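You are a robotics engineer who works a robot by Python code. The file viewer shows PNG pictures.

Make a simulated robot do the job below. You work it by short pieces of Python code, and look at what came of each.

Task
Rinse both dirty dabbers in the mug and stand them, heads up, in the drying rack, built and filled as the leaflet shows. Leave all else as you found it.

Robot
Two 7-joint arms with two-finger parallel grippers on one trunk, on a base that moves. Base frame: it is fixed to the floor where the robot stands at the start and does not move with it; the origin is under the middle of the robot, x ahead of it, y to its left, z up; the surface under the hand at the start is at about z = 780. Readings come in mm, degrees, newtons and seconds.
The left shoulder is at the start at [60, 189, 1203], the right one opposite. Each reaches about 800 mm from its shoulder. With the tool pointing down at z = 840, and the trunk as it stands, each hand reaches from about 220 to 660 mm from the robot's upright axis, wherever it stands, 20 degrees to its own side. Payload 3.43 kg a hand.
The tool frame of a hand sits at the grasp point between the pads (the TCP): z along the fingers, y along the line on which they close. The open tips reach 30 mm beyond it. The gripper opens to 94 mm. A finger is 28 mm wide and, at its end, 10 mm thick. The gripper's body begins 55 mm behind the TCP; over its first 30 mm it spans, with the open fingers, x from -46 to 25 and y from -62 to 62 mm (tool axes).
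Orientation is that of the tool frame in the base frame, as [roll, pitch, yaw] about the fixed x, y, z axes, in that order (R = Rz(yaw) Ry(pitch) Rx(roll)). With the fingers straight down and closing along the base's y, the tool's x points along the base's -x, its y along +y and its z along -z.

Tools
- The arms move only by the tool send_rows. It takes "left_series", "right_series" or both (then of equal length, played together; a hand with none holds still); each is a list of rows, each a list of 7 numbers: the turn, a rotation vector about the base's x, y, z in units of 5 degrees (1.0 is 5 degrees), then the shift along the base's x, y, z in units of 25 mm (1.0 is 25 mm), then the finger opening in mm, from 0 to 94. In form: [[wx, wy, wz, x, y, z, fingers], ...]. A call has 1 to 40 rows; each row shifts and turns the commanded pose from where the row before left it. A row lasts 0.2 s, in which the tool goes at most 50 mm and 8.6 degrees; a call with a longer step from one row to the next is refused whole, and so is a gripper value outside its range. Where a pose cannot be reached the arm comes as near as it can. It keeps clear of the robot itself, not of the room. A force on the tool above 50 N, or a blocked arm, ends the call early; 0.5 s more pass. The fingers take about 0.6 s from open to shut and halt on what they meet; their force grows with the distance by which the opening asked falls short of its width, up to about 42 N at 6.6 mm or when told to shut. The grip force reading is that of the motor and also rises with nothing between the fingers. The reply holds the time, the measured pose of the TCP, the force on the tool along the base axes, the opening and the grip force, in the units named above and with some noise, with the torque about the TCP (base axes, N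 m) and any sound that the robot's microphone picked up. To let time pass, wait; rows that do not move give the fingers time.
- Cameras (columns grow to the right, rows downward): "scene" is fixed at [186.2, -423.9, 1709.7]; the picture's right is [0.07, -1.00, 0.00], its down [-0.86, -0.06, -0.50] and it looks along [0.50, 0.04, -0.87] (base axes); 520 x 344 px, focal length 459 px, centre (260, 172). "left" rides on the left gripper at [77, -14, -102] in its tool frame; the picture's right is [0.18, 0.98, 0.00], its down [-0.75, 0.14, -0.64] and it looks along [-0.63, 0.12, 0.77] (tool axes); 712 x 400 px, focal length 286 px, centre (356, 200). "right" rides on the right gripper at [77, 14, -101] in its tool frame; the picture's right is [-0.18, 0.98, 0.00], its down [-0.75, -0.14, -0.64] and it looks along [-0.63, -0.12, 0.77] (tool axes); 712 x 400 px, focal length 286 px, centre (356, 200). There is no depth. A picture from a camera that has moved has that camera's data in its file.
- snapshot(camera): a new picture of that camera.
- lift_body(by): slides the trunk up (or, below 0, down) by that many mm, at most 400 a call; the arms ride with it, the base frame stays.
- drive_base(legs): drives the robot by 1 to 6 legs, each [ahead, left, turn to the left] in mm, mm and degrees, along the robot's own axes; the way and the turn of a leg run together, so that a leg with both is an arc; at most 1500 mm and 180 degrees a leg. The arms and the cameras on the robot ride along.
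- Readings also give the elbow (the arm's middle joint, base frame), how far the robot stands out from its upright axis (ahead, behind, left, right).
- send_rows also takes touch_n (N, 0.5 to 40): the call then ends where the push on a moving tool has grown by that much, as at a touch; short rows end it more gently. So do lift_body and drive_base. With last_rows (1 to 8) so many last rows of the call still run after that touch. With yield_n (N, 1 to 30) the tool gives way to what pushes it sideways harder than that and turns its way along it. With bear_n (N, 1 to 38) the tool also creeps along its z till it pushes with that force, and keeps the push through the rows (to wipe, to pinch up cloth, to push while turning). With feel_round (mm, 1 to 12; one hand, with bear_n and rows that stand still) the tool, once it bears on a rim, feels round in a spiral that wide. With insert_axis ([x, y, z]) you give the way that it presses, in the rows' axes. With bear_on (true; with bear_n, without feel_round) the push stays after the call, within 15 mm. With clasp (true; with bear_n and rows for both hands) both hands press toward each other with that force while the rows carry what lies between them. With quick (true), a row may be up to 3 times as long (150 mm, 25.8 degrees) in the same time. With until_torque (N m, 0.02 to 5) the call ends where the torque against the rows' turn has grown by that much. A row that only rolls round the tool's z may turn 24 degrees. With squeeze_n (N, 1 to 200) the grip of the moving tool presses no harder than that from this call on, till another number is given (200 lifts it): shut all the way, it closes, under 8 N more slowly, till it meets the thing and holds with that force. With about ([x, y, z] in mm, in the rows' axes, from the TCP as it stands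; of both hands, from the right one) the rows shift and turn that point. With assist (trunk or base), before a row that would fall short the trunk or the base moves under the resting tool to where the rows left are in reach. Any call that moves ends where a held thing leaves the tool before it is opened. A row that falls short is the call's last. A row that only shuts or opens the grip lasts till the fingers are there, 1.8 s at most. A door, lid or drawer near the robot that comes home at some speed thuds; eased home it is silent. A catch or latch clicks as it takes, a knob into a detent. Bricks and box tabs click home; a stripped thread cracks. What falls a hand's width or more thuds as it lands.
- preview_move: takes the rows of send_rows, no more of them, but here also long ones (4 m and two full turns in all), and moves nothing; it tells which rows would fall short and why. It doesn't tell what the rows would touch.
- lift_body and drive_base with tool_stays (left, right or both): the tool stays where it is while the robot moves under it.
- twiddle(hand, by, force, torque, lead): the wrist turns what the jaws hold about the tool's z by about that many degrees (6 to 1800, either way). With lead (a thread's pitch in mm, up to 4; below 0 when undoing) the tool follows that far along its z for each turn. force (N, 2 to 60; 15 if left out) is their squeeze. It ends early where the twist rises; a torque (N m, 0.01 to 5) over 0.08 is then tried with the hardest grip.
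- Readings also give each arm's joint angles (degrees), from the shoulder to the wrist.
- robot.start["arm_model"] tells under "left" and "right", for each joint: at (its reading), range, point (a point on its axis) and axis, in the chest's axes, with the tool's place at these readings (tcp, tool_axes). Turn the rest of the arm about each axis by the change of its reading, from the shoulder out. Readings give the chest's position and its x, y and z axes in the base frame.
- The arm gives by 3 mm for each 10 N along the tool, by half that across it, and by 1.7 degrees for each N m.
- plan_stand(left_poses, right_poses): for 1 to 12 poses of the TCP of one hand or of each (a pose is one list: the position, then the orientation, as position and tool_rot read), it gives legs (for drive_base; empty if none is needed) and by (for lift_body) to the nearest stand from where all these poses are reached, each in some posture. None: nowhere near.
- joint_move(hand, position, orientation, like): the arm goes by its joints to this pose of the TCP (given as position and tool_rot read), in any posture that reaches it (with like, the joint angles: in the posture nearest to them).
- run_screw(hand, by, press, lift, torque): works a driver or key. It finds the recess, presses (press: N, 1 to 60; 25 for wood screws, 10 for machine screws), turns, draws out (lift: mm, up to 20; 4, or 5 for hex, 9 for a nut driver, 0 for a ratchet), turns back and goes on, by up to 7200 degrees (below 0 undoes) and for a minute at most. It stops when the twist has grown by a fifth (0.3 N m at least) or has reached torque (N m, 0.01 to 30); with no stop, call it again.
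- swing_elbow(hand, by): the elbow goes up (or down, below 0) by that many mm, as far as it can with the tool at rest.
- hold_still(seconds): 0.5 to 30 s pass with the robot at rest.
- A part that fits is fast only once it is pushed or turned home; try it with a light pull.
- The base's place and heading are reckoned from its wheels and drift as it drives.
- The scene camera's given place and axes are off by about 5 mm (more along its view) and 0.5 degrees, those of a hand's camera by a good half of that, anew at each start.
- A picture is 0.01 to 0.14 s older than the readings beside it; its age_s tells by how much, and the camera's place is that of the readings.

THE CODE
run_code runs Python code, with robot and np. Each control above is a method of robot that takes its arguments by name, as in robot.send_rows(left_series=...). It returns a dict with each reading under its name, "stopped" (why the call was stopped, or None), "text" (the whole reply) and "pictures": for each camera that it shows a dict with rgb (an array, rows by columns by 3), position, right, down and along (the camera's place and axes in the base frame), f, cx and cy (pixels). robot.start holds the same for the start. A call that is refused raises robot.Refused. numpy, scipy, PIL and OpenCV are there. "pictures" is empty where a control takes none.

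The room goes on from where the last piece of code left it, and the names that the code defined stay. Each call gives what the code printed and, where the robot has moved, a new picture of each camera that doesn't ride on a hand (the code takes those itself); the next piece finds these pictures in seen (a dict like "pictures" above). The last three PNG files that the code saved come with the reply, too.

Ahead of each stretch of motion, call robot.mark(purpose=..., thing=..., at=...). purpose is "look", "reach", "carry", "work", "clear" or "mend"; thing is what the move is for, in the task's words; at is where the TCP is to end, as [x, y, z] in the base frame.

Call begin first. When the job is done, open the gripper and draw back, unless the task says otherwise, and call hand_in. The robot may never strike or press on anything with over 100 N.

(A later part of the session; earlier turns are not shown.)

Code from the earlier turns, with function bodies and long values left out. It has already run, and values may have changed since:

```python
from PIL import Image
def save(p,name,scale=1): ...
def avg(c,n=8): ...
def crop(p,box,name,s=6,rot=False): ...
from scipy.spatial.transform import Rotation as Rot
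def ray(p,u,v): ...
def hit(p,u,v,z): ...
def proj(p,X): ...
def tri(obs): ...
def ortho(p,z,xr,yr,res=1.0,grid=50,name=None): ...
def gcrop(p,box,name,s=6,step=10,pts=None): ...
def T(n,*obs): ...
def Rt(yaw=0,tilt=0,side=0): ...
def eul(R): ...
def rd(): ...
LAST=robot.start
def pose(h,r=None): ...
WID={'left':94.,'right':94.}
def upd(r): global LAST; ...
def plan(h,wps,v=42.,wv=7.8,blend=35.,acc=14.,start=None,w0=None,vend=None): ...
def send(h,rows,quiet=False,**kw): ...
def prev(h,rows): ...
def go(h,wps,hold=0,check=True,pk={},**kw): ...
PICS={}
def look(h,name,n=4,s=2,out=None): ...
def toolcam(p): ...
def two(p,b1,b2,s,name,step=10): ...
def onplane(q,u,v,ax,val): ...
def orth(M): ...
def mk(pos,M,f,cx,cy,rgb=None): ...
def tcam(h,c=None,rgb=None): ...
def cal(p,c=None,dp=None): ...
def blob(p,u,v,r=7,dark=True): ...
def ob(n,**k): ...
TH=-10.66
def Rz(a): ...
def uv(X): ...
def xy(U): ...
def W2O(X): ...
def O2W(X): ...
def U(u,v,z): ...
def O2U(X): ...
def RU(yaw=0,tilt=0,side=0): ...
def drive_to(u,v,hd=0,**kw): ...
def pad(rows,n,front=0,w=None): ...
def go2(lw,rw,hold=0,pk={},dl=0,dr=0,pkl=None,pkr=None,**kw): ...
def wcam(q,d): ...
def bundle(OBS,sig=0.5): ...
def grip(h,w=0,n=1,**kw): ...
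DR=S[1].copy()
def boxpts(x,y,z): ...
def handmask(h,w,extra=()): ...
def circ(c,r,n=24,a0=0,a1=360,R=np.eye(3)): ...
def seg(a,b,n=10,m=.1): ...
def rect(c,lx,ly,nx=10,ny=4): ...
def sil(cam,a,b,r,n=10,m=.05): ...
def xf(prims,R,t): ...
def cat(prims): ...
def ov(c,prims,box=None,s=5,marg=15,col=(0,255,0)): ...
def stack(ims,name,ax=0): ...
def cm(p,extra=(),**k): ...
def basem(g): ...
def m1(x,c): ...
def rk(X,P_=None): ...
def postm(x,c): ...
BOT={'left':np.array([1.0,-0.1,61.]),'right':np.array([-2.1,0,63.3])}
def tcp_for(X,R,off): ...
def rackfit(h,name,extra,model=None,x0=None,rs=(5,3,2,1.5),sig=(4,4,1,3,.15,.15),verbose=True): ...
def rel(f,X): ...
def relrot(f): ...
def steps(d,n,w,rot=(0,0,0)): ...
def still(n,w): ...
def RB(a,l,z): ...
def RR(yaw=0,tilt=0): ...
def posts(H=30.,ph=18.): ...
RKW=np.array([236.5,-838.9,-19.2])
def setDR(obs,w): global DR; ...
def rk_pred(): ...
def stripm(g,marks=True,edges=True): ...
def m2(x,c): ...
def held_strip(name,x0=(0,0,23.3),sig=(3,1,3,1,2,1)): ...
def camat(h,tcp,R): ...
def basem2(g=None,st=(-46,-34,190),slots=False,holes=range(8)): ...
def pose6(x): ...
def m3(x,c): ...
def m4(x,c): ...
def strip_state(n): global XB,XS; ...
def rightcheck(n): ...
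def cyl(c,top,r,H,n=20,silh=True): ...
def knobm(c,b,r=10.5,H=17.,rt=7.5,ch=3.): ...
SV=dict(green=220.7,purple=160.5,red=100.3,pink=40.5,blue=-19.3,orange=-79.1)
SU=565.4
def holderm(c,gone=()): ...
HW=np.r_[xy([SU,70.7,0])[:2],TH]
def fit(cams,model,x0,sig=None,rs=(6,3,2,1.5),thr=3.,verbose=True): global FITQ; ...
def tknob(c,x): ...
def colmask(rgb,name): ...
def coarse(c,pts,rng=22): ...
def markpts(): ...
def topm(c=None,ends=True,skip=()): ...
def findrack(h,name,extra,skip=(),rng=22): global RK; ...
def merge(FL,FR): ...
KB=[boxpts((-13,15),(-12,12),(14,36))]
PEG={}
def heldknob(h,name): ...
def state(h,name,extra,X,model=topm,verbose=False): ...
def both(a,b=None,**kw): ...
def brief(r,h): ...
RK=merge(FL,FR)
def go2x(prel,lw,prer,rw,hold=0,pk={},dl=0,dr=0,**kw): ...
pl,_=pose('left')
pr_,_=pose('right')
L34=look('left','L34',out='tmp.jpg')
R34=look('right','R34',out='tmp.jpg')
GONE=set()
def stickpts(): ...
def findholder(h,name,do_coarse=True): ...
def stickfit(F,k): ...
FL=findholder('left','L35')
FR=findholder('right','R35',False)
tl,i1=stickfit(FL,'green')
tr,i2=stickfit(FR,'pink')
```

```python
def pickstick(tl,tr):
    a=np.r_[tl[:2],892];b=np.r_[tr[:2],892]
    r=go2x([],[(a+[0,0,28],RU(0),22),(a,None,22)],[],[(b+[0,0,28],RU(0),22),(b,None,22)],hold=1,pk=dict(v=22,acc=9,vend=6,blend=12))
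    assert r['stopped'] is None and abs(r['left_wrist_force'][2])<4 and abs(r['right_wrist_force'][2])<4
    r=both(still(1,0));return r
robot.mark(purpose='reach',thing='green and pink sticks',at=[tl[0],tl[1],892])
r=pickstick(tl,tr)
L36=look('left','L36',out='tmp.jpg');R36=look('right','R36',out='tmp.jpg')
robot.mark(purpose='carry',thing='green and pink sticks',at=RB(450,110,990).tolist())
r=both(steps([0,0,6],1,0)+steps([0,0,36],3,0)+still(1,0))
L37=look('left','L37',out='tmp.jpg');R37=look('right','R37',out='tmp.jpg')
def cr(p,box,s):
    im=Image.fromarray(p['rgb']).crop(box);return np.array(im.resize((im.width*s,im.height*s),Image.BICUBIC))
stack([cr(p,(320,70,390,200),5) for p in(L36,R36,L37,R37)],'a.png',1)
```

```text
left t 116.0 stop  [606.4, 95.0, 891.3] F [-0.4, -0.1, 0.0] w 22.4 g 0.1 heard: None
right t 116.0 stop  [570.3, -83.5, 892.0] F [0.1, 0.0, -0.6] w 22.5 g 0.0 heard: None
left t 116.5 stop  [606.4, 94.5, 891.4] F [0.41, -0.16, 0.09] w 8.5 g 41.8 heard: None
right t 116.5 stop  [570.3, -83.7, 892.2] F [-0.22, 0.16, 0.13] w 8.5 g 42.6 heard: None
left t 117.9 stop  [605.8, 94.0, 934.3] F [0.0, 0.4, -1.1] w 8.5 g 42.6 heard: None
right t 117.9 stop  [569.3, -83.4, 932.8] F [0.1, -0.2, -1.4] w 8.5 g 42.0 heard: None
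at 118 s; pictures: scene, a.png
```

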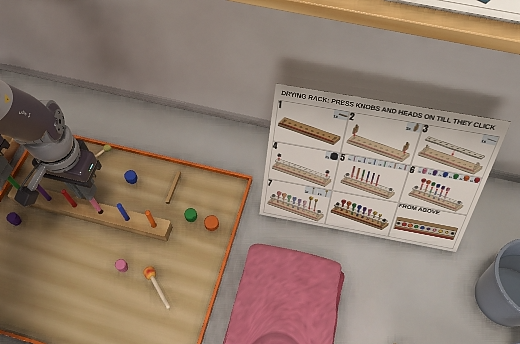

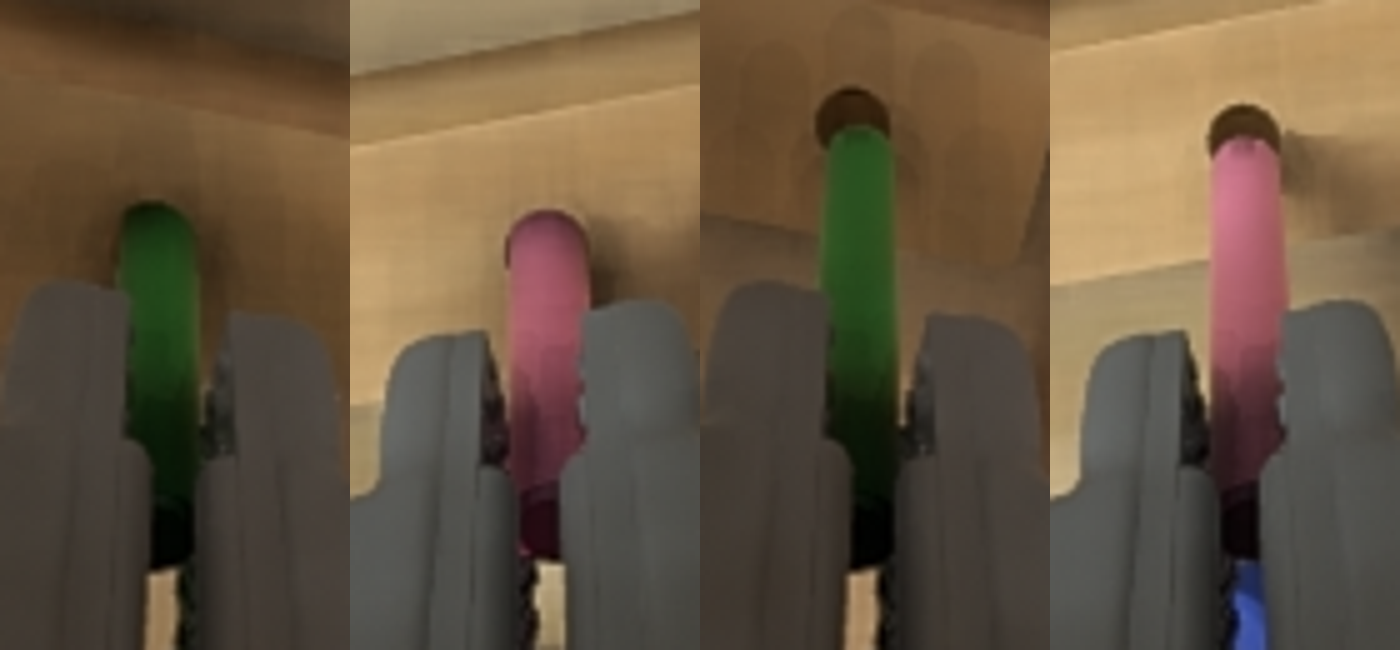

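```python
GONE|={'green','pink'}
pl,_=pose('left');pr_,_=pose('right')
r=go2x([],[(pl+[0,0,55],None,0),(RB(450,66,992),RR(-9),0)],[],[(pr_+[0,0,55],None,0),(RB(420,-125,992),RR(-9),0)],pk=dict(acc=12,blend=15))
r=drive_to(-55,-785)
SB=[boxpts((-9,10),(-7,7),(5,104))]
def findboth(n,extra,skip=()):
    global RK,FL,FR
    FL=findrack('left','L%d'%n,extra,skip);RK=FL['x'][:4].copy()
    FR=rackfit('right','R%d'%n,extra,lambda c:topm(skip=skip),RK,rs=(4,3,2,1.5),sig=(3,3,1,2,.2,.3));RK=merge(FL,FR);setDR(RK,RKW);print(RK,DR)
findboth(38,SB)
Image.fromarray(np.vstack([PICS['L38']['rgb'][:260],PICS['R38']['rgb'][:260]])).resize((1424,1040),Image.BICUBIC).save('a.png')
```

```text
left t 119.7 stop  [609.9, 49.0, 991.4] F [0.2, 0.5, -0.6] w 8.5 g 41.9 heard: None
right t 119.7 stop  [539.3, -129.9, 993.6] F [1.0, -0.2, 0.6] w 8.5 g 42.0 heard: None
drive None t 124.6 [ -55.23 -787.11    0.  ] -0.6185738498060189 {} w 8.5 8.5
coarse 74 [-14.  -3.]
fit [ 218.18 -856.25  -20.64  801.89   -0.04   -0.04] n 290 med 0.12 inl 0.97
fit [ 218.32 -855.66  -20.7   800.77    0.15   -0.15] n 244 med 0.11 inl 0.95
[ 218.13 -855.95  -20.67  801.21] [  3.21 -11.26  -1.47]
at 125 s; pictures: scene, a.png
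```

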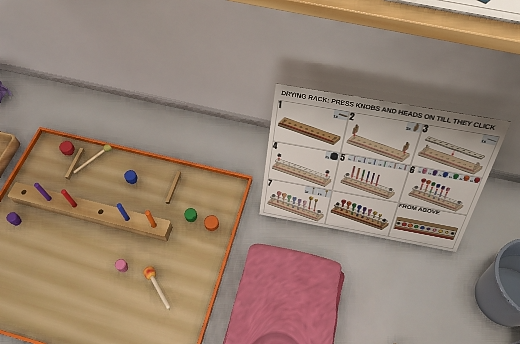

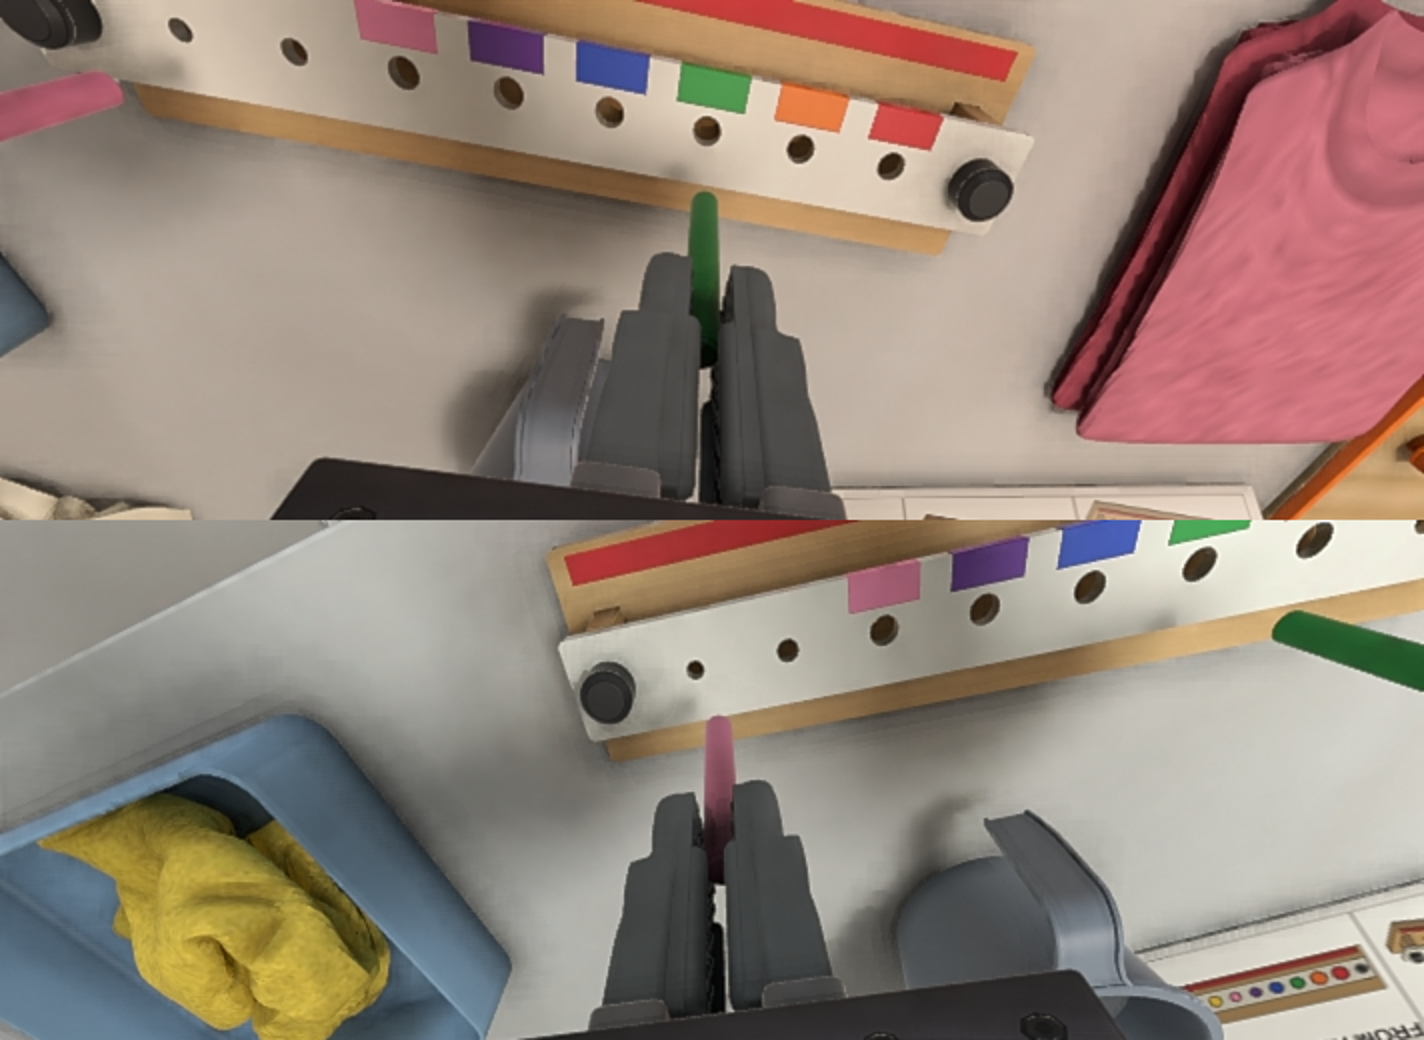

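```python
def inrack(F,mask=None):
    c=F['c'];q=dict(c);R=F['R'].T;q['position']=R@(c['position']-F['t'])
    for k in['right','down','along']: q[k]=R@c[k]
    q['tcp']=R@(c['tcp']-F['t']);q['R']=R@c['R'];q['mask']=mask;return q
AX={}
def stickm(c,x,r=5.,L=68.,ch=1.):
    e=np.array(x[:3]);R=Rot.from_euler('xy',x[3:5],degrees=True).as_matrix();ax=R[:,2]
    d=R.T@(c['position']-e);a=np.degrees(np.arctan2(d[1],d[0]))
    return sil(c,e+2*ax,e+L*ax,r,16)+[circ(e+ch*ax,r,9,a-60,a+60,R)]
def heldstick(h,Fs,n,z0=100.,r=5.,L=68.,ims=None,b0=None):
    cs={k:inrack(F,handmask(k,LAST[k+'_width'])) for k,F in Fs.items()};o=cs[h]
    e=o['tcp']+o['R']@(b0 if b0 is not None else [0,0,z0]);ax=-o['R'][:,2]
    x=fit(list(cs.values()),lambda x,c:stickm(c,x,r,L),np.r_[e,-np.degrees(ax[1]),np.degrees(ax[0])],sig=[3,2,3,2,2],rs=(6,4,2,1.5),thr=3)
    BOT[h]=o['R'].T@(x[:3]-o['tcp']);AX[h]=o['R'].T@Rot.from_euler('xy',x[3:5],degrees=True).as_matrix()[:,2]
    print(h,'end in tool',BOT[h],'axis',AX[h]*57.3)
    if ims is not None:
        for c in cs.values():
            try: ims.append(ov(c,stickm(c,x,r,L),s=4))
            except Exception: pass
    return x
ims=[];Fs={'left':FL,'right':FR}
heldstick('left',Fs,38,ims=ims);heldstick('right',Fs,38,ims=ims)
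stack(ims,'a.png',1)
```

```text
fit [11.7  61.8  86.13  0.14 -0.64] n 60 med 0.28 inl 1.0
left end in tool [ -1.12   0.16 103.72] axis [  0.72  -0.31 -57.29]
fit [   7.82 -131.92   87.65   -0.5    -0.41] n 55 med 0.2 inl 0.95
right end in tool [  0.33  -0.11 105.1 ] axis [  0.6    0.09 -57.3 ]
at 125 s; pictures: a.png
```

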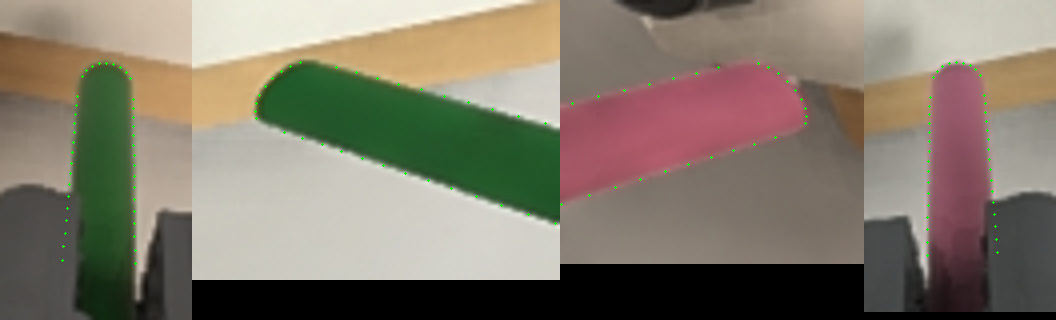

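```python
def align_R(h,yaw=None):
    R=Rt(RK[2] if yaw is None else yaw)
    if h in AX and AX[h] is not None:
        a=R@AX[h];v=np.cross(a,[0,0,1.]);R=Rot.from_rotvec(v).as_matrix()@R
    return R
def hover_wps(h,X,up=22):
    R=align_R(h);t=tcp_for(rk(X),R,BOT[h]);return [(t+[0,0,up],R,0),(t,R,0)]
NP=[40]
def nm(h): NP[0]+=1;return h[0].upper()+str(NP[0])
def settle_insert(h,X,depth,extra,model,touch=4,tol=1.6,step=3.5):
    F,e=state(h,nm(h),extra,X,model)
    if np.hypot(e[0],e[1])>tol:
        r=send(h,steps(F['c']['R']@[e[0],e[1],max(0,e[2]-2.5)],1,0)+still(2,0));F,e=state(h,nm(h),extra,X,model)
    n=int(np.ceil((depth+e[2])/step))
    r=send(h,steps(F['c']['R']@[e[0],e[1],max(0,e[2]-2.)],1,0)+still(1,0)+steps([0,0,-(depth+min(e[2],2.))],n,0),touch_n=touch)
    F,e=state(h,nm(h),extra,X,model);return F,e,r
SB=[boxpts((-9,10),(-7,7),(5,108))]
FILLED=[]
def tm(skip): return lambda c:topm(skip=skip)
robot.mark(purpose='carry',thing='green stick',at=tcp_for(rk([0,60,-10]),Rt(RK[2]),BOT['left']).tolist())
r=go('left',hover_wps('left',[0,60,43]),hold=1,pk=dict(v=22,acc=9,vend=6))
F,e,r=settle_insert('left',[0,60,38],54,SB,tm([2]),step=5)
stack([cr(PICS['L%d'%NP[0]],(250,50,460,200),4)],'a.png')
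```

```text
left t 126.0 stop  [239.3, -800.4, 947.5] F [0.2, -0.4, -0.4] w 8.5 g 41.3 heard: None
left target-part (tool): [0.51 0.94 3.98] rot [ 0.05 -0.6   0.17] q [256.     0.11   0.98]
left t 129.6 stop stopped in row 14 (left hand): the force on the tool changed [237.7, -798.7, 891.5] F [-0.4, 0.3, -0.4] w 8.5 g 41.9 heard: None
left target-part (tool): [  0.41   0.13 -51.03] rot [ 0.07 -0.56  0.16] q [225.     0.1    0.98]
at 130 s; pictures: scene, a.png
```

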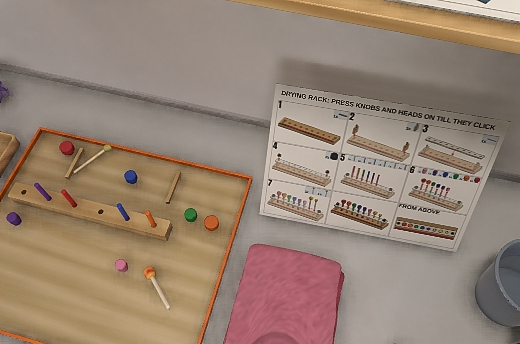

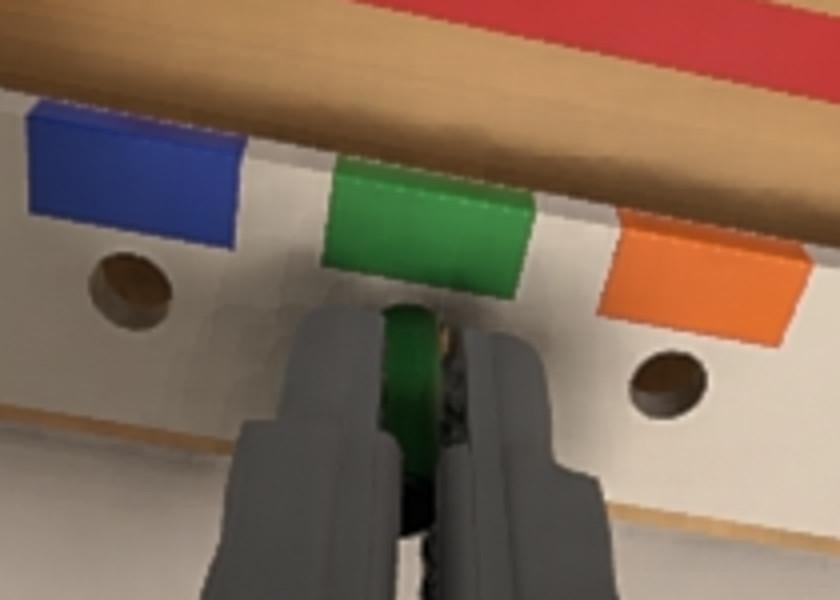

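```python
robot.mark(purpose='carry',thing='pink stick',at=tcp_for(rk([0,-60,-13]),Rt(RK[2]),BOT['right']).tolist())
pl,_=pose('left')
r=go2x(still(1,20),[(pl+[0,0,45],None,20),(RB(435,128,950),RR(0),24)],[],hover_wps('right',[0,-60,43]),dr=5,hold=1,pk=dict(v=26,acc=10,vend=7,blend=15))
F,e,r=settle_insert('right',[0,-60,38],55,SB,tm([2,5]),step=5)
stack([cr(look('left','tmpL',out='tmp.jpg'),(0,0,460,200),3)],'a.png')
```

```text
left t 132.2 stop  [249.1, -736.8, 950.0] F [0.6, -0.1, 0.6] w 24.2 g 0.0 heard: None
right t 132.2 stop  [198.9, -911.3, 949.6] F [0.1, -0.3, 0.8] w 8.5 g 41.7 heard: None
right target-part (tool): [ 0.21 -1.36  5.28] rot [-0.17 -0.19  0.08] q [239.     0.09   0.98]
right t 135.9 stop stopped in row 15 (right hand): the force on the tool change [197.1, -911.8, 891.7] F [-0.2, -0.8, 0.6] w 8.5 g 42.3 heard: None
right target-part (tool): [  0.59   0.6  -52.27] rot [-0.2  -0.26  0.08] q [195.     0.12   0.96]
at 136 s; pictures: scene, a.png
```

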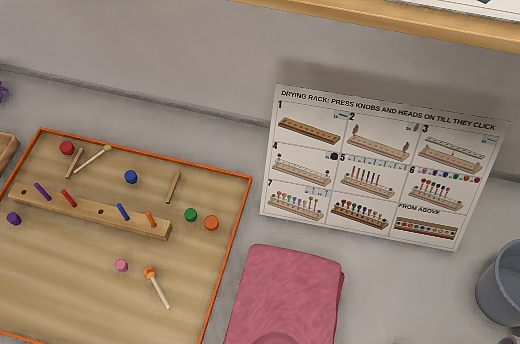

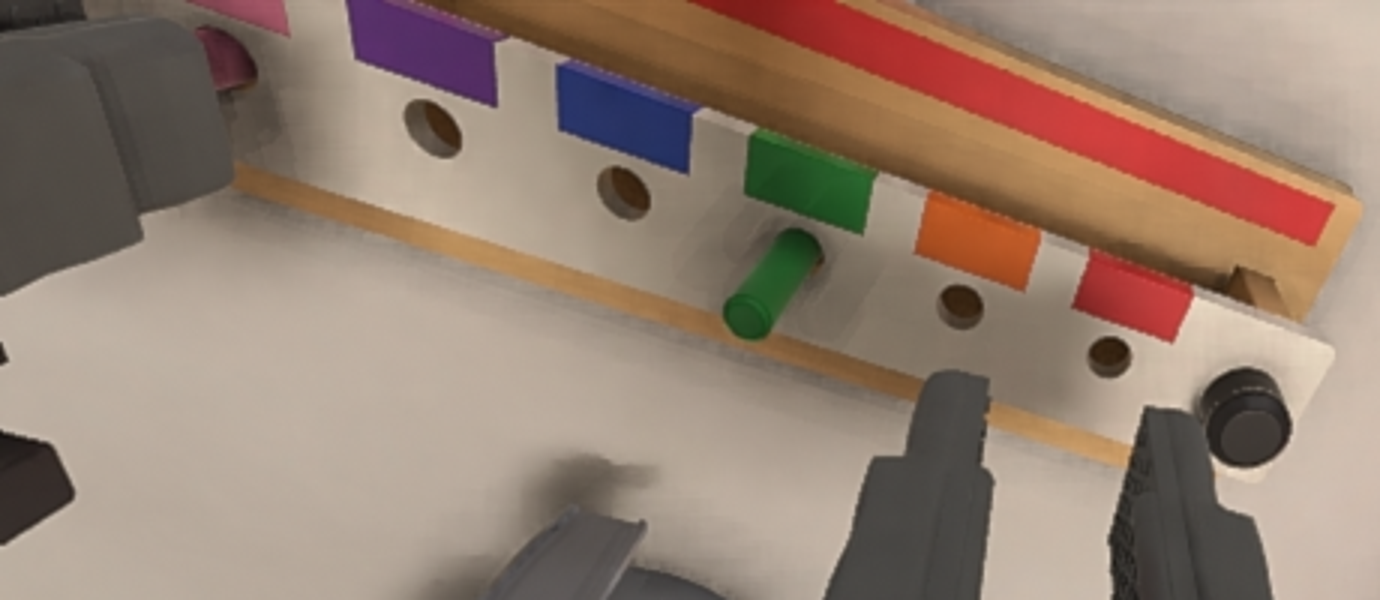

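```python
DRT=np.array([8.73,-10.41,-0.92]);DRK=DR.copy()
def to_tray(u,v):
    global DR,DRK
    DRK=DR.copy();DR=DRT.copy();return drive_to(u,v)
def to_rack(u,v):
    global DR,DRT
    DRT=DR.copy();DR=DRK.copy();return drive_to(u,v)
def go1x(h,pre,w,hold=0,pk={},**kw):
    p,R=pose(h);w0=pre[-1][6] if pre else WID[h]
    if pre: p=p+25*np.sum(np.array(pre)[:,3:6],0)
    rows=pre+plan(h,w,start=(p,R),w0=w0,**pk);rows+=still(hold,rows[-1][6])
    t=prev(h,rows)
    if 'every row is in reach' not in t: raise RuntimeError(t)
    return send(h,rows,**kw)
robot.mark(purpose='clear',thing='pink stick',at=RB(435,-55,950).tolist())
p,_=pose('right');r=go1x('right',still(1,20),[(p+[0,0,40],None,20),(RB(435,-55,950),RR(0),24)],pk=dict(acc=11,blend=12))
robot.mark(purpose='reach',thing='purple and blue sticks',at=U(SU,SV['purple'],892).tolist())
r=to_tray(130,35)
FL=findholder('left',nm('left'));setDR(FL['x'],HW);FR=findholder('right',nm('right'),False);print(DR)
tl,i1=stickfit(FL,'purple');tr,i2=stickfit(FR,'blue');print(tl,tr,O2U(tl),O2U(tr))
stack([i1,i2],'a.png',1)
```

```text
right t 137.8 stop  [210.0, -917.0, 949.5] F [0.9, -0.4, -0.4] w 23.2 g 0.0 heard: None
drive None t 142.5 [129.6   41.37   0.  ] -0.6199999999999991 {} w 24.2 23.2
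coarse 54 [ 3. -9.]
fit [582.83 -65.84 -12.7  818.54  -0.06  -0.03] n 91 med 0.12 inl 0.87
fit [583.09 -64.92 -12.67 817.69   0.1   -0.03] n 119 med 0.13 inl 0.89
[ 15.72 -10.53  -2.04]
fit [ 0.96 -0.02  0.16  0.19] n 21 med 0.2 inl 1.0
fit [-1.23  0.52  0.05 -0.08] n 44 med 0.19 inl 0.75
[603.53  21.74 881.95] [ 562.13 -152.21  881.03] [566.34 160.69 881.95] [564.19 -18.11 881.03]
at 142 s; pictures: scene, a.png
```

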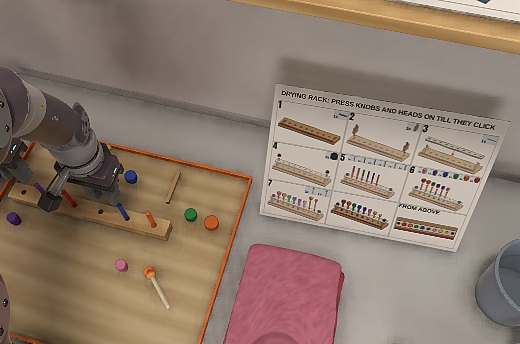

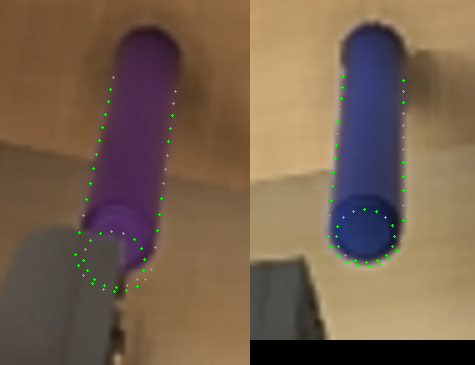

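```python
tl=tl-Rz(TH+DR[2])@[2.2,0,0]
r=pickstick(tl,tr)
GONE|={'purple','blue'}
robot.mark(purpose='carry',thing='purple and blue sticks',at=RB(437,-15,992).tolist())
pl,_=pose('left');pr_,_=pose('right')
up=steps([0,0,6],1,0)+steps([0,0,30],2,0)
r=go2x(up,[(pl+[0,0,95],None,0),(RB(440,195,992),RR(-8),0)],up,[(pr_+[0,0,95],None,0),(RB(440,0,992),RR(-8),0)],pk=dict(acc=16,blend=15))
r=to_rack(-55,-765)
findboth(NP[0]+1,SB,skip=(2,5));NP[0]+=1
ims=[];Fs={'left':FL,'right':FR};AX={}
heldstick('left',Fs,0,z0=104,ims=ims);heldstick('right',Fs,0,z0=104,ims=ims)
stack(ims,'b.png',1)
stack([ov(FL['c'],FL['pr'],(0,0,712,200),2),ov(FR['c'],FR['pr'],(0,0,712,200),2)],'a.png')
```

```text
left t 143.9 stop  [601.3, 21.6, 892.0] F [0.0, -0.6, 0.9] w 22.3 g 0.0 heard: None
right t 143.9 stop  [562.6, -152.9, 892.6] F [-0.6, 0.1, -0.6] w 22.6 g 0.1 heard: None
left t 144.5 stop  [601.1, 21.5, 892.1] F [-0.07, -0.37, 0.08] w 8.2 g 42.1 heard: None
right t 144.5 stop  [562.6, -153.0, 892.8] F [0.26, 0.09, -0.11] w 8.4 g 42.5 heard: None
left t 146.9 stop  [616.3, 102.9, 991.8] F [-0.8, 0.3, 0.0] w 8.2 g 42.1 heard: None
right t 146.9 stop  [576.6, -88.8, 990.5] F [-1.2, -0.3, -0.4] w 8.4 g 41.4 heard: None
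drive None t 151.5 [ -52.72 -768.98    0.  ] -0.47089221516982427 {} w 8.2 8.4
coarse 77 [-1. -1.]
fit [ 217.75 -857.69  -21.24  801.28    0.03   -0.08] n 192 med 0.07 inl 0.97
fit [ 216.76 -857.83  -21.32  801.57    0.08   -0.09] n 242 med 0.1 inl 0.95
[ 217.13 -857.75  -21.28  801.42] [ 11.3  -10.81  -2.08]
fit [-34.5  207.64  86.65   0.04  -0.32] n 39 med 0.21 inl 0.79
left end in tool [ -0.03   0.22 103.61] axis [  0.58  -0.27 -57.3 ]
fit [-6.01 14.13 85.22 -0.27  0.1 ] n 66 med 0.24 inl 0.82
right end in tool [  1.08  -0.01 104.48] axis [ -0.    -0.05 -57.3 ]
at 151 s; pictures: scene, b.png, a.png
```

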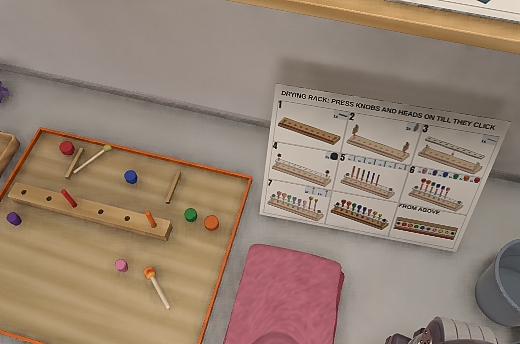

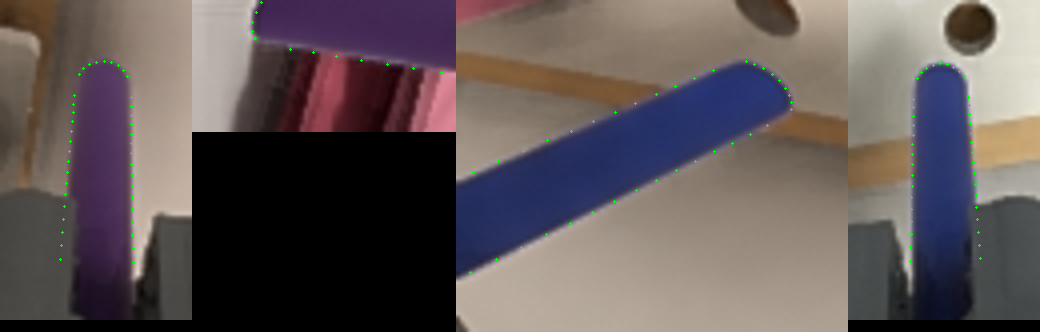

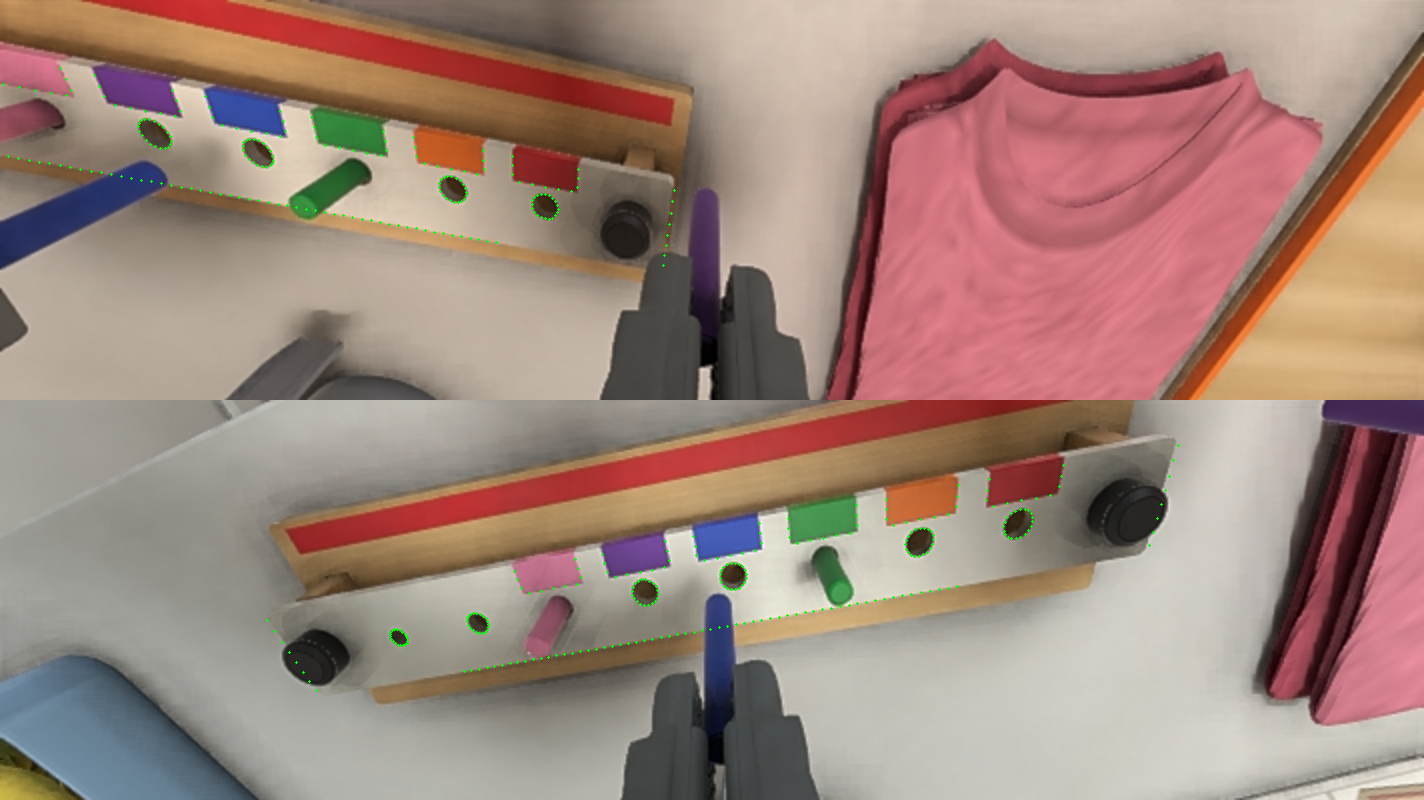

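```python
robot.mark(purpose='carry',thing='blue stick',at=tcp_for(rk([0,20,-13]),Rt(RK[2]),BOT['right']).tolist())
r=go('right',hover_wps('right',[0,20,43]),hold=1,pk=dict(v=22,acc=9,vend=6))
F,e,r=settle_insert('right',[0,20,38],56,SB,tm([2,3,5]),step=5)
assert e[2]<-49
robot.mark(purpose='carry',thing='purple stick',at=tcp_for(rk([0,-20,-13]),Rt(RK[2]),BOT['left']).tolist())
p,_=pose('right');hw=hover_wps('left',[0,-20,43],up=52)
r=go2x([],[(rk([-25,60,200]),None,0)]+hw,still(1,20),[(p+[0,0,45],None,20),(RB(425,-215,950),RR(0),24)],dl=4,hold=1,pk=dict(v=36,acc=11,vend=7,blend=15))
F,e,r=settle_insert('left',[0,-20,38],56,SB,tm([2,3,4,5]),step=5)
stack([cr(look('right','tmpR',out='tmp.jpg'),(252,0,712,200),3)],'a.png')
```

```text
right t 153.1 stop  [225.5, -839.7, 949.3] F [0.0, -0.2, 1.7] w 8.4 g 42.3 heard: None
right target-part (tool): [1.36 0.07 5.66] rot [ 0.17  0.06 -0.03] q [229.     0.11   0.94]
right t 156.8 stop stopped in row 15 (right hand): the force on the tool change [225.3, -839.4, 891.5] F [0.0, 0.3, 1.1] w 8.4 g 42.4 heard: None
right target-part (tool): [  0.06   0.49 -51.21] rot [ 0.16  0.06 -0.03] q [212.     0.14   0.96]
left t 161.1 stop  [210.1, -877.7, 948.2] F [-0.7, -0.5, 0.5] w 8.2 g 41.9 heard: None
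right t 161.1 stop  [158.0, -1054.8, 950.5] F [0.2, 0.7, 0.3] w 23.4 g 0.0 heard: None
left target-part (tool): [0.45 1.39 5.55] rot [ 0.08 -0.71 -0.22] q [200.     0.12   0.95]
left t 164.7 stop stopped in row 15 (left hand): the force on the tool changed [210.1, -876.2, 891.7] F [0.4, 0.2, -0.5] w 8.2 g 42.2 heard: None
left target-part (tool): [  0.59   0.32 -51.15] rot [ 0.09 -0.72 -0.25] q [187.     0.11   0.94]
at 165 s; pictures: scene, a.png
```

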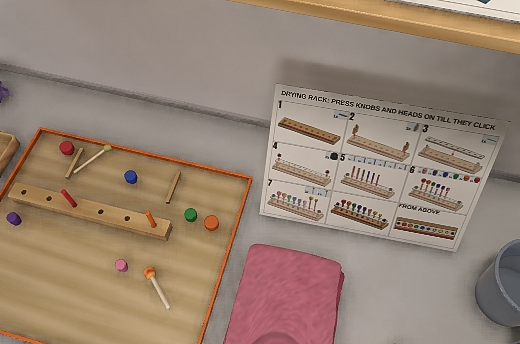

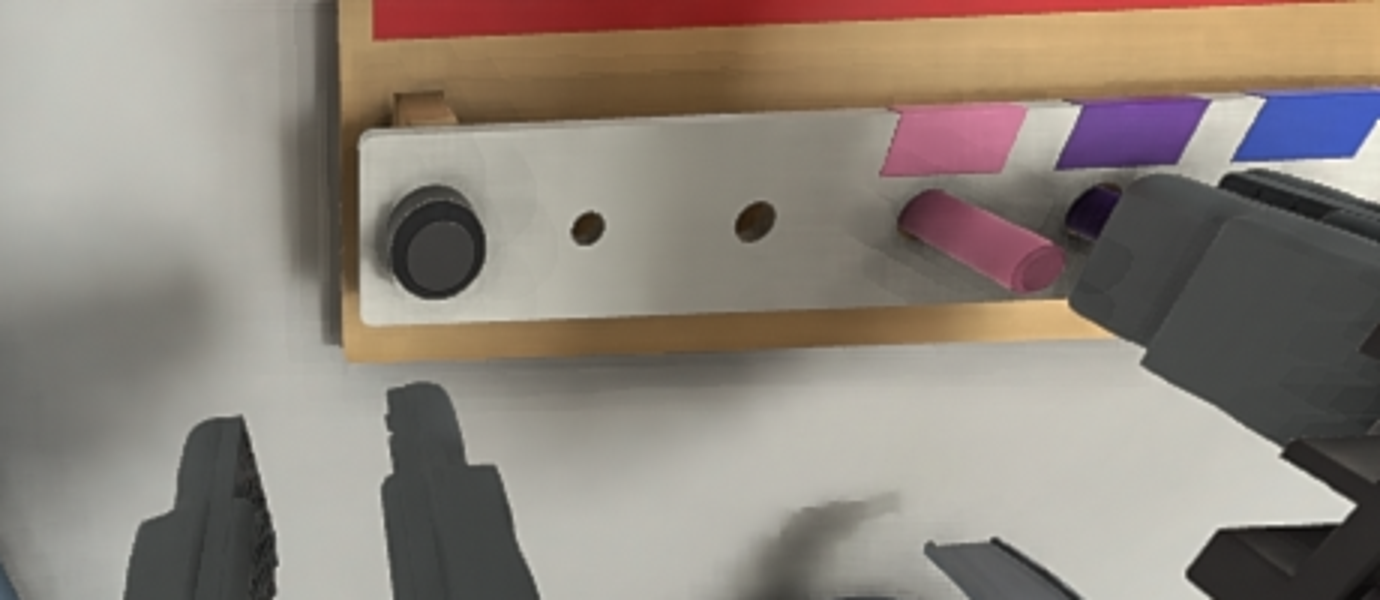

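```python
robot.mark(purpose='clear',thing='purple stick',at=RB(445,90,960).tolist())
p,_=pose('left')
r=go2x(still(1,20),[(p+[0,0,45],None,20),(RB(445,90,960),RR(0),24)],[],[(RB(445,-90,960),RR(0),24)],dr=4,pk=dict(acc=11,blend=15))
robot.mark(purpose='reach',thing='red and orange sticks',at=U(SU,SV['red'],892).tolist())
r=to_tray(130,10)
FL=findholder('left',nm('left'));setDR(FL['x'],HW);FR=findholder('right',nm('right'),False);print(DR)
tl,i1=stickfit(FL,'red');tr,i2=stickfit(FR,'orange');print(tl,tr,O2U(tl),O2U(tr))
stack([i1,i2],'a.png',1)
```

```text
left t 167.8 stop  [244.0, -761.7, 961.3] F [-0.1, 0.2, -0.2] w 23.3 g 0.1 heard: None
right t 167.8 stop  [205.4, -936.5, 960.7] F [0.1, -0.1, -0.1] w 23.4 g 0.0 heard: None
drive None t 172.3 [132.64  23.15   0.  ] -0.10254374320646598 {} w 23.3 23.4
coarse 36 [ 2. -3.]
fit [587.62 -68.99 -13.08 817.86  -0.07  -0.07] n 96 med 0.14 inl 0.9
fit [586.52 -68.39 -13.23 818.15   0.01  -0.04] n 84 med 0.11 inl 0.82
[20.89 -9.9  -2.42]
fit [-1.88  0.48  0.11  0.08] n 50 med 0.3 inl 0.72
fit [-1.83  0.99  0.05  0.03] n 50 med 0.16 inl 0.76
[592.44 -39.67 881.32] [ 550.41 -213.22  881.62] [563.46 100.34 881.32] [561.79 -78.21 881.62]
at 172 s; pictures: scene, a.png
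```

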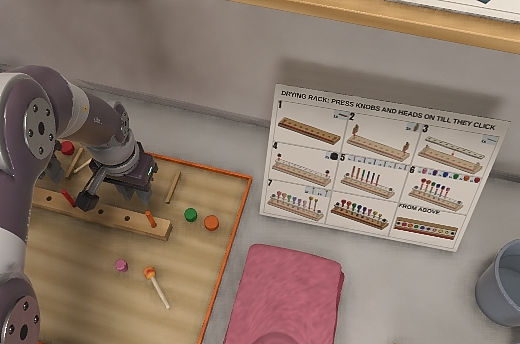

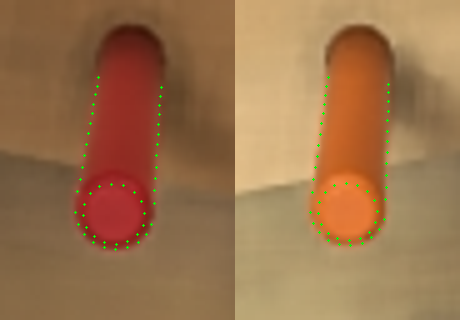

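```python
fw=Rz(TH+DR[2])@[1,0,0]
r=pickstick(tl+.7*fw,tr+.7*fw)
GONE|={'red','orange'}
robot.mark(purpose='carry',thing='red and orange sticks',at=RB(450,0,1000).tolist())
pl,_=pose('left');pr_,_=pose('right')
r=go2x(up,[(pl+[0,0,80],None,0),(RB(480,180,1000),RR(-9),0)],up,[(pr_+[0,0,80],None,0),(RB(456,-10,1000),RR(-9),0)],pk=dict(acc=16,blend=15))
r=to_rack(-55,-670)
findboth(NP[0]+1,SB,skip=(2,3,4,5));NP[0]+=1
ims=[];Fs={'left':FL,'right':FR};AX={}
heldstick('left',Fs,0,z0=104,ims=ims);heldstick('right',Fs,0,z0=104,ims=ims)
stack(ims,'b.png',1)
stack([ov(FL['c'],FL['pr'],(0,0,712,200),2),ov(FR['c'],FR['pr'],(0,0,712,200),2)],'a.png')
```

```text
left t 173.9 stop  [593.2, -38.9, 891.3] F [0.0, 0.1, 0.4] w 21.8 g 0.1 heard: None
right t 173.9 stop  [552.7, -214.0, 890.2] F [0.4, 0.0, 0.1] w 22.4 g 0.0 heard: None
left t 174.5 stop  [593.0, -39.0, 891.5] F [-0.33, 0.05, 0.42] w 8.5 g 42.1 heard: None
right t 174.5 stop  [552.4, -214.3, 890.5] F [-0.01, 0.53, 0.32] w 8.2 g 41.7 heard: None
left t 176.9 stop  [657.2, 53.1, 999.8] F [0.3, 0.4, 0.0] w 8.5 g 42.3 heard: None
right t 176.9 stop  [592.6, -127.0, 1000.5] F [-0.3, 0.6, 0.3] w 8.2 g 42.8 heard: None
drive None t 181.0 [ -61.96 -674.38    0.  ] -0.25540298923834825 {} w 8.5 8.2
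coarse 37 [-3. -5.]
fit [ 214.48 -863.7   -21.56  801.18    0.03   -0.02] n 102 med 0.09 inl 0.92
fit [ 213.51 -863.17  -21.68  801.26   -0.01   -0.06] n 206 med 0.12 inl 0.93
[ 213.88 -863.4   -21.62  801.26] [ 13.   -15.26  -2.42]
fit [ -8.03 294.31  94.32  -0.69   0.05] n 58 med 0.17 inl 0.9
left end in tool [  1.25   0.09 102.85] axis [ -0.05   0.63 -57.3 ]
fit [ -3.3  103.67  95.71  -0.56  -1.01] n 57 med 0.24 inl 0.77
right end in tool [  0.55  -0.17 103.56] axis [  0.84   0.17 -57.29]
at 181 s; pictures: scene, b.png, a.png
```

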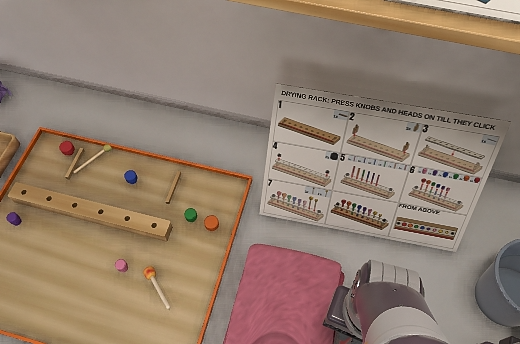

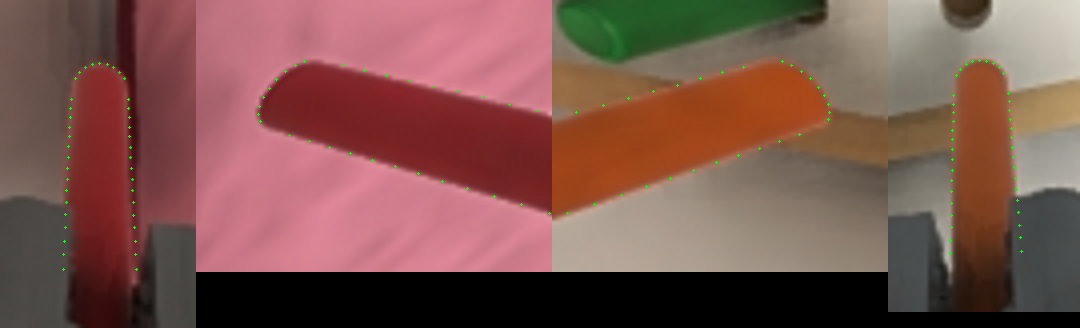

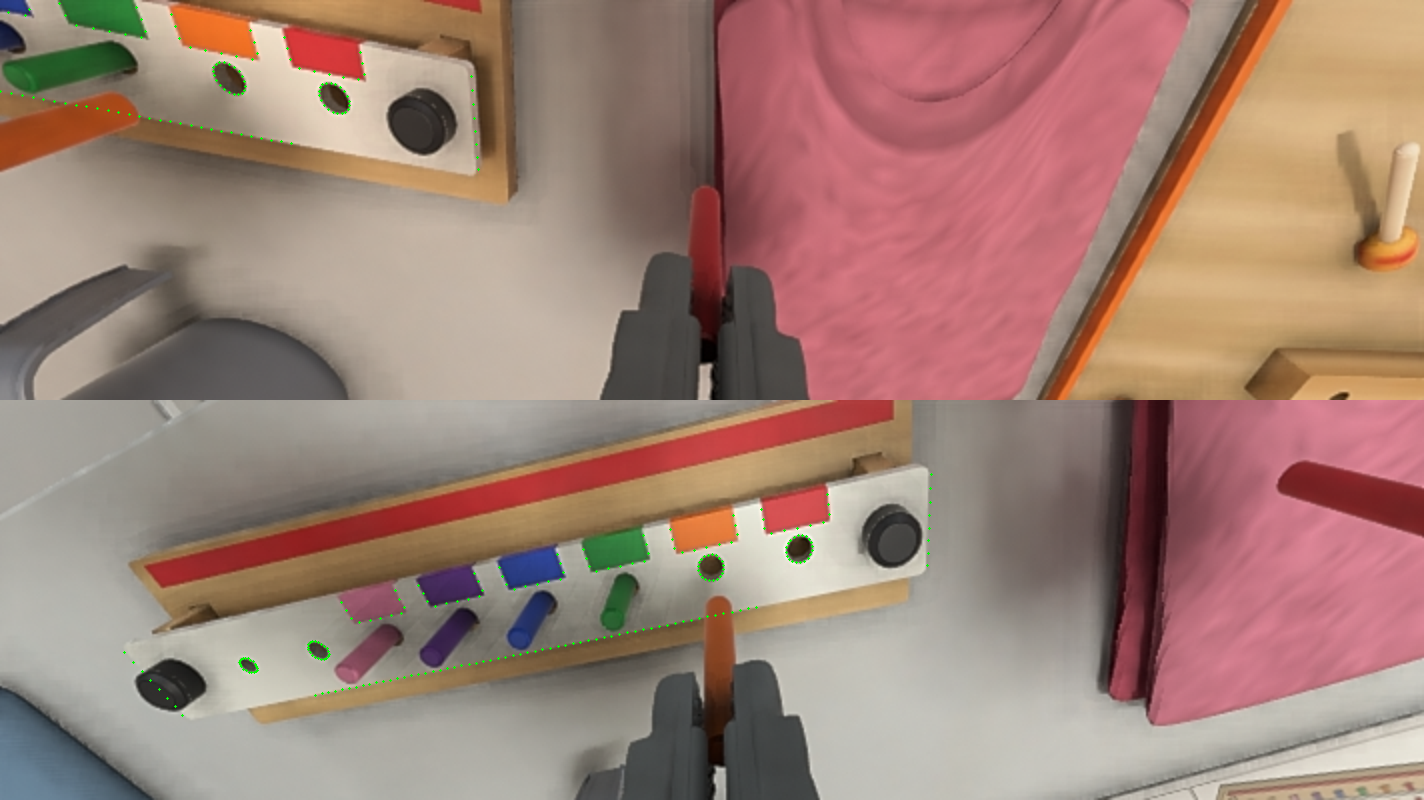

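```python
robot.mark(purpose='carry',thing='orange stick',at=tcp_for(rk([0,100,-13]),Rt(RK[2]),BOT['right']).tolist())
r=go('right',hover_wps('right',[0,100,43]),hold=1,pk=dict(v=22,acc=9,vend=6))
F,e,r=settle_insert('right',[0,100,38],56,SB,tm([1,2,3,4,5]),step=5)
assert e[2]<-49
robot.mark(purpose='carry',thing='red stick',at=tcp_for(rk([0,140,-13]),Rt(RK[2]),BOT['left']).tolist())
p,_=pose('right');hw=hover_wps('left',[0,140,43],up=45)
r=go2x([],hw,still(1,20),[(p+[0,0,45],None,20),(RB(440,-160,950),RR(0),40)],dl=4,hold=1,pk=dict(v=36,acc=11,vend=7,blend=20))
F,e,r=settle_insert('left',[0,140,38],56,SB,tm([0,1,2,3,4,5]),step=5)
stack([cr(look('right','tmpR',out='tmp.jpg'),(152,0,712,200),2)],'a.png')
```

```text
right t 182.3 stop  [253.1, -773.5, 948.2] F [0.0, -0.2, 0.7] w 8.2 g 41.7 heard: None
right target-part (tool): [0.86 1.11 5.34] rot [-0.42 -0.62 -0.04] q [184.     0.13   0.92]
right t 186.0 stop stopped in row 15 (right hand): the force on the tool change [253.3, -771.0, 890.7] F [-0.2, -0.1, 0.2] w 8.2 g 41.7 heard: None
right target-part (tool): [  0.25  -0.8  -51.62] rot [-0.34 -0.56  0.02] q [167.     0.13   0.9 ]
left t 189.0 stop  [264.8, -736.0, 946.8] F [0.2, -0.7, 0.0] w 8.5 g 41.2 heard: None
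right t 189.0 stop  [193.9, -910.9, 949.8] F [0.7, -0.1, 0.3] w 40.4 g 0.1 heard: None
left target-part (tool): [0.05 2.27 5.15] rot [-0.73  0.25 -0.16] q [119.     0.1    0.88]
left t 189.7 stop  [266.5, -735.0, 945.5] F [-0.58, 0.24, -0.29] w 8.5 g 41.3 heard: None
left target-part (tool): [-0.08 -0.29  2.23] rot [-0.67  0.32 -0.11] q [116.     0.1    0.88]
left t 193.2 stop stopped in row 14 (left hand): the force on the tool changed [266.4, -734.5, 891.9] F [0.6, -0.5, -0.1] w 8.5 g 42.1 heard: None
left target-part (tool): [  0.28  -0.8  -50.36] rot [-0.68  0.32 -0.17] q [90.    0.09  0.87]
at 193 s; pictures: scene, a.png
```

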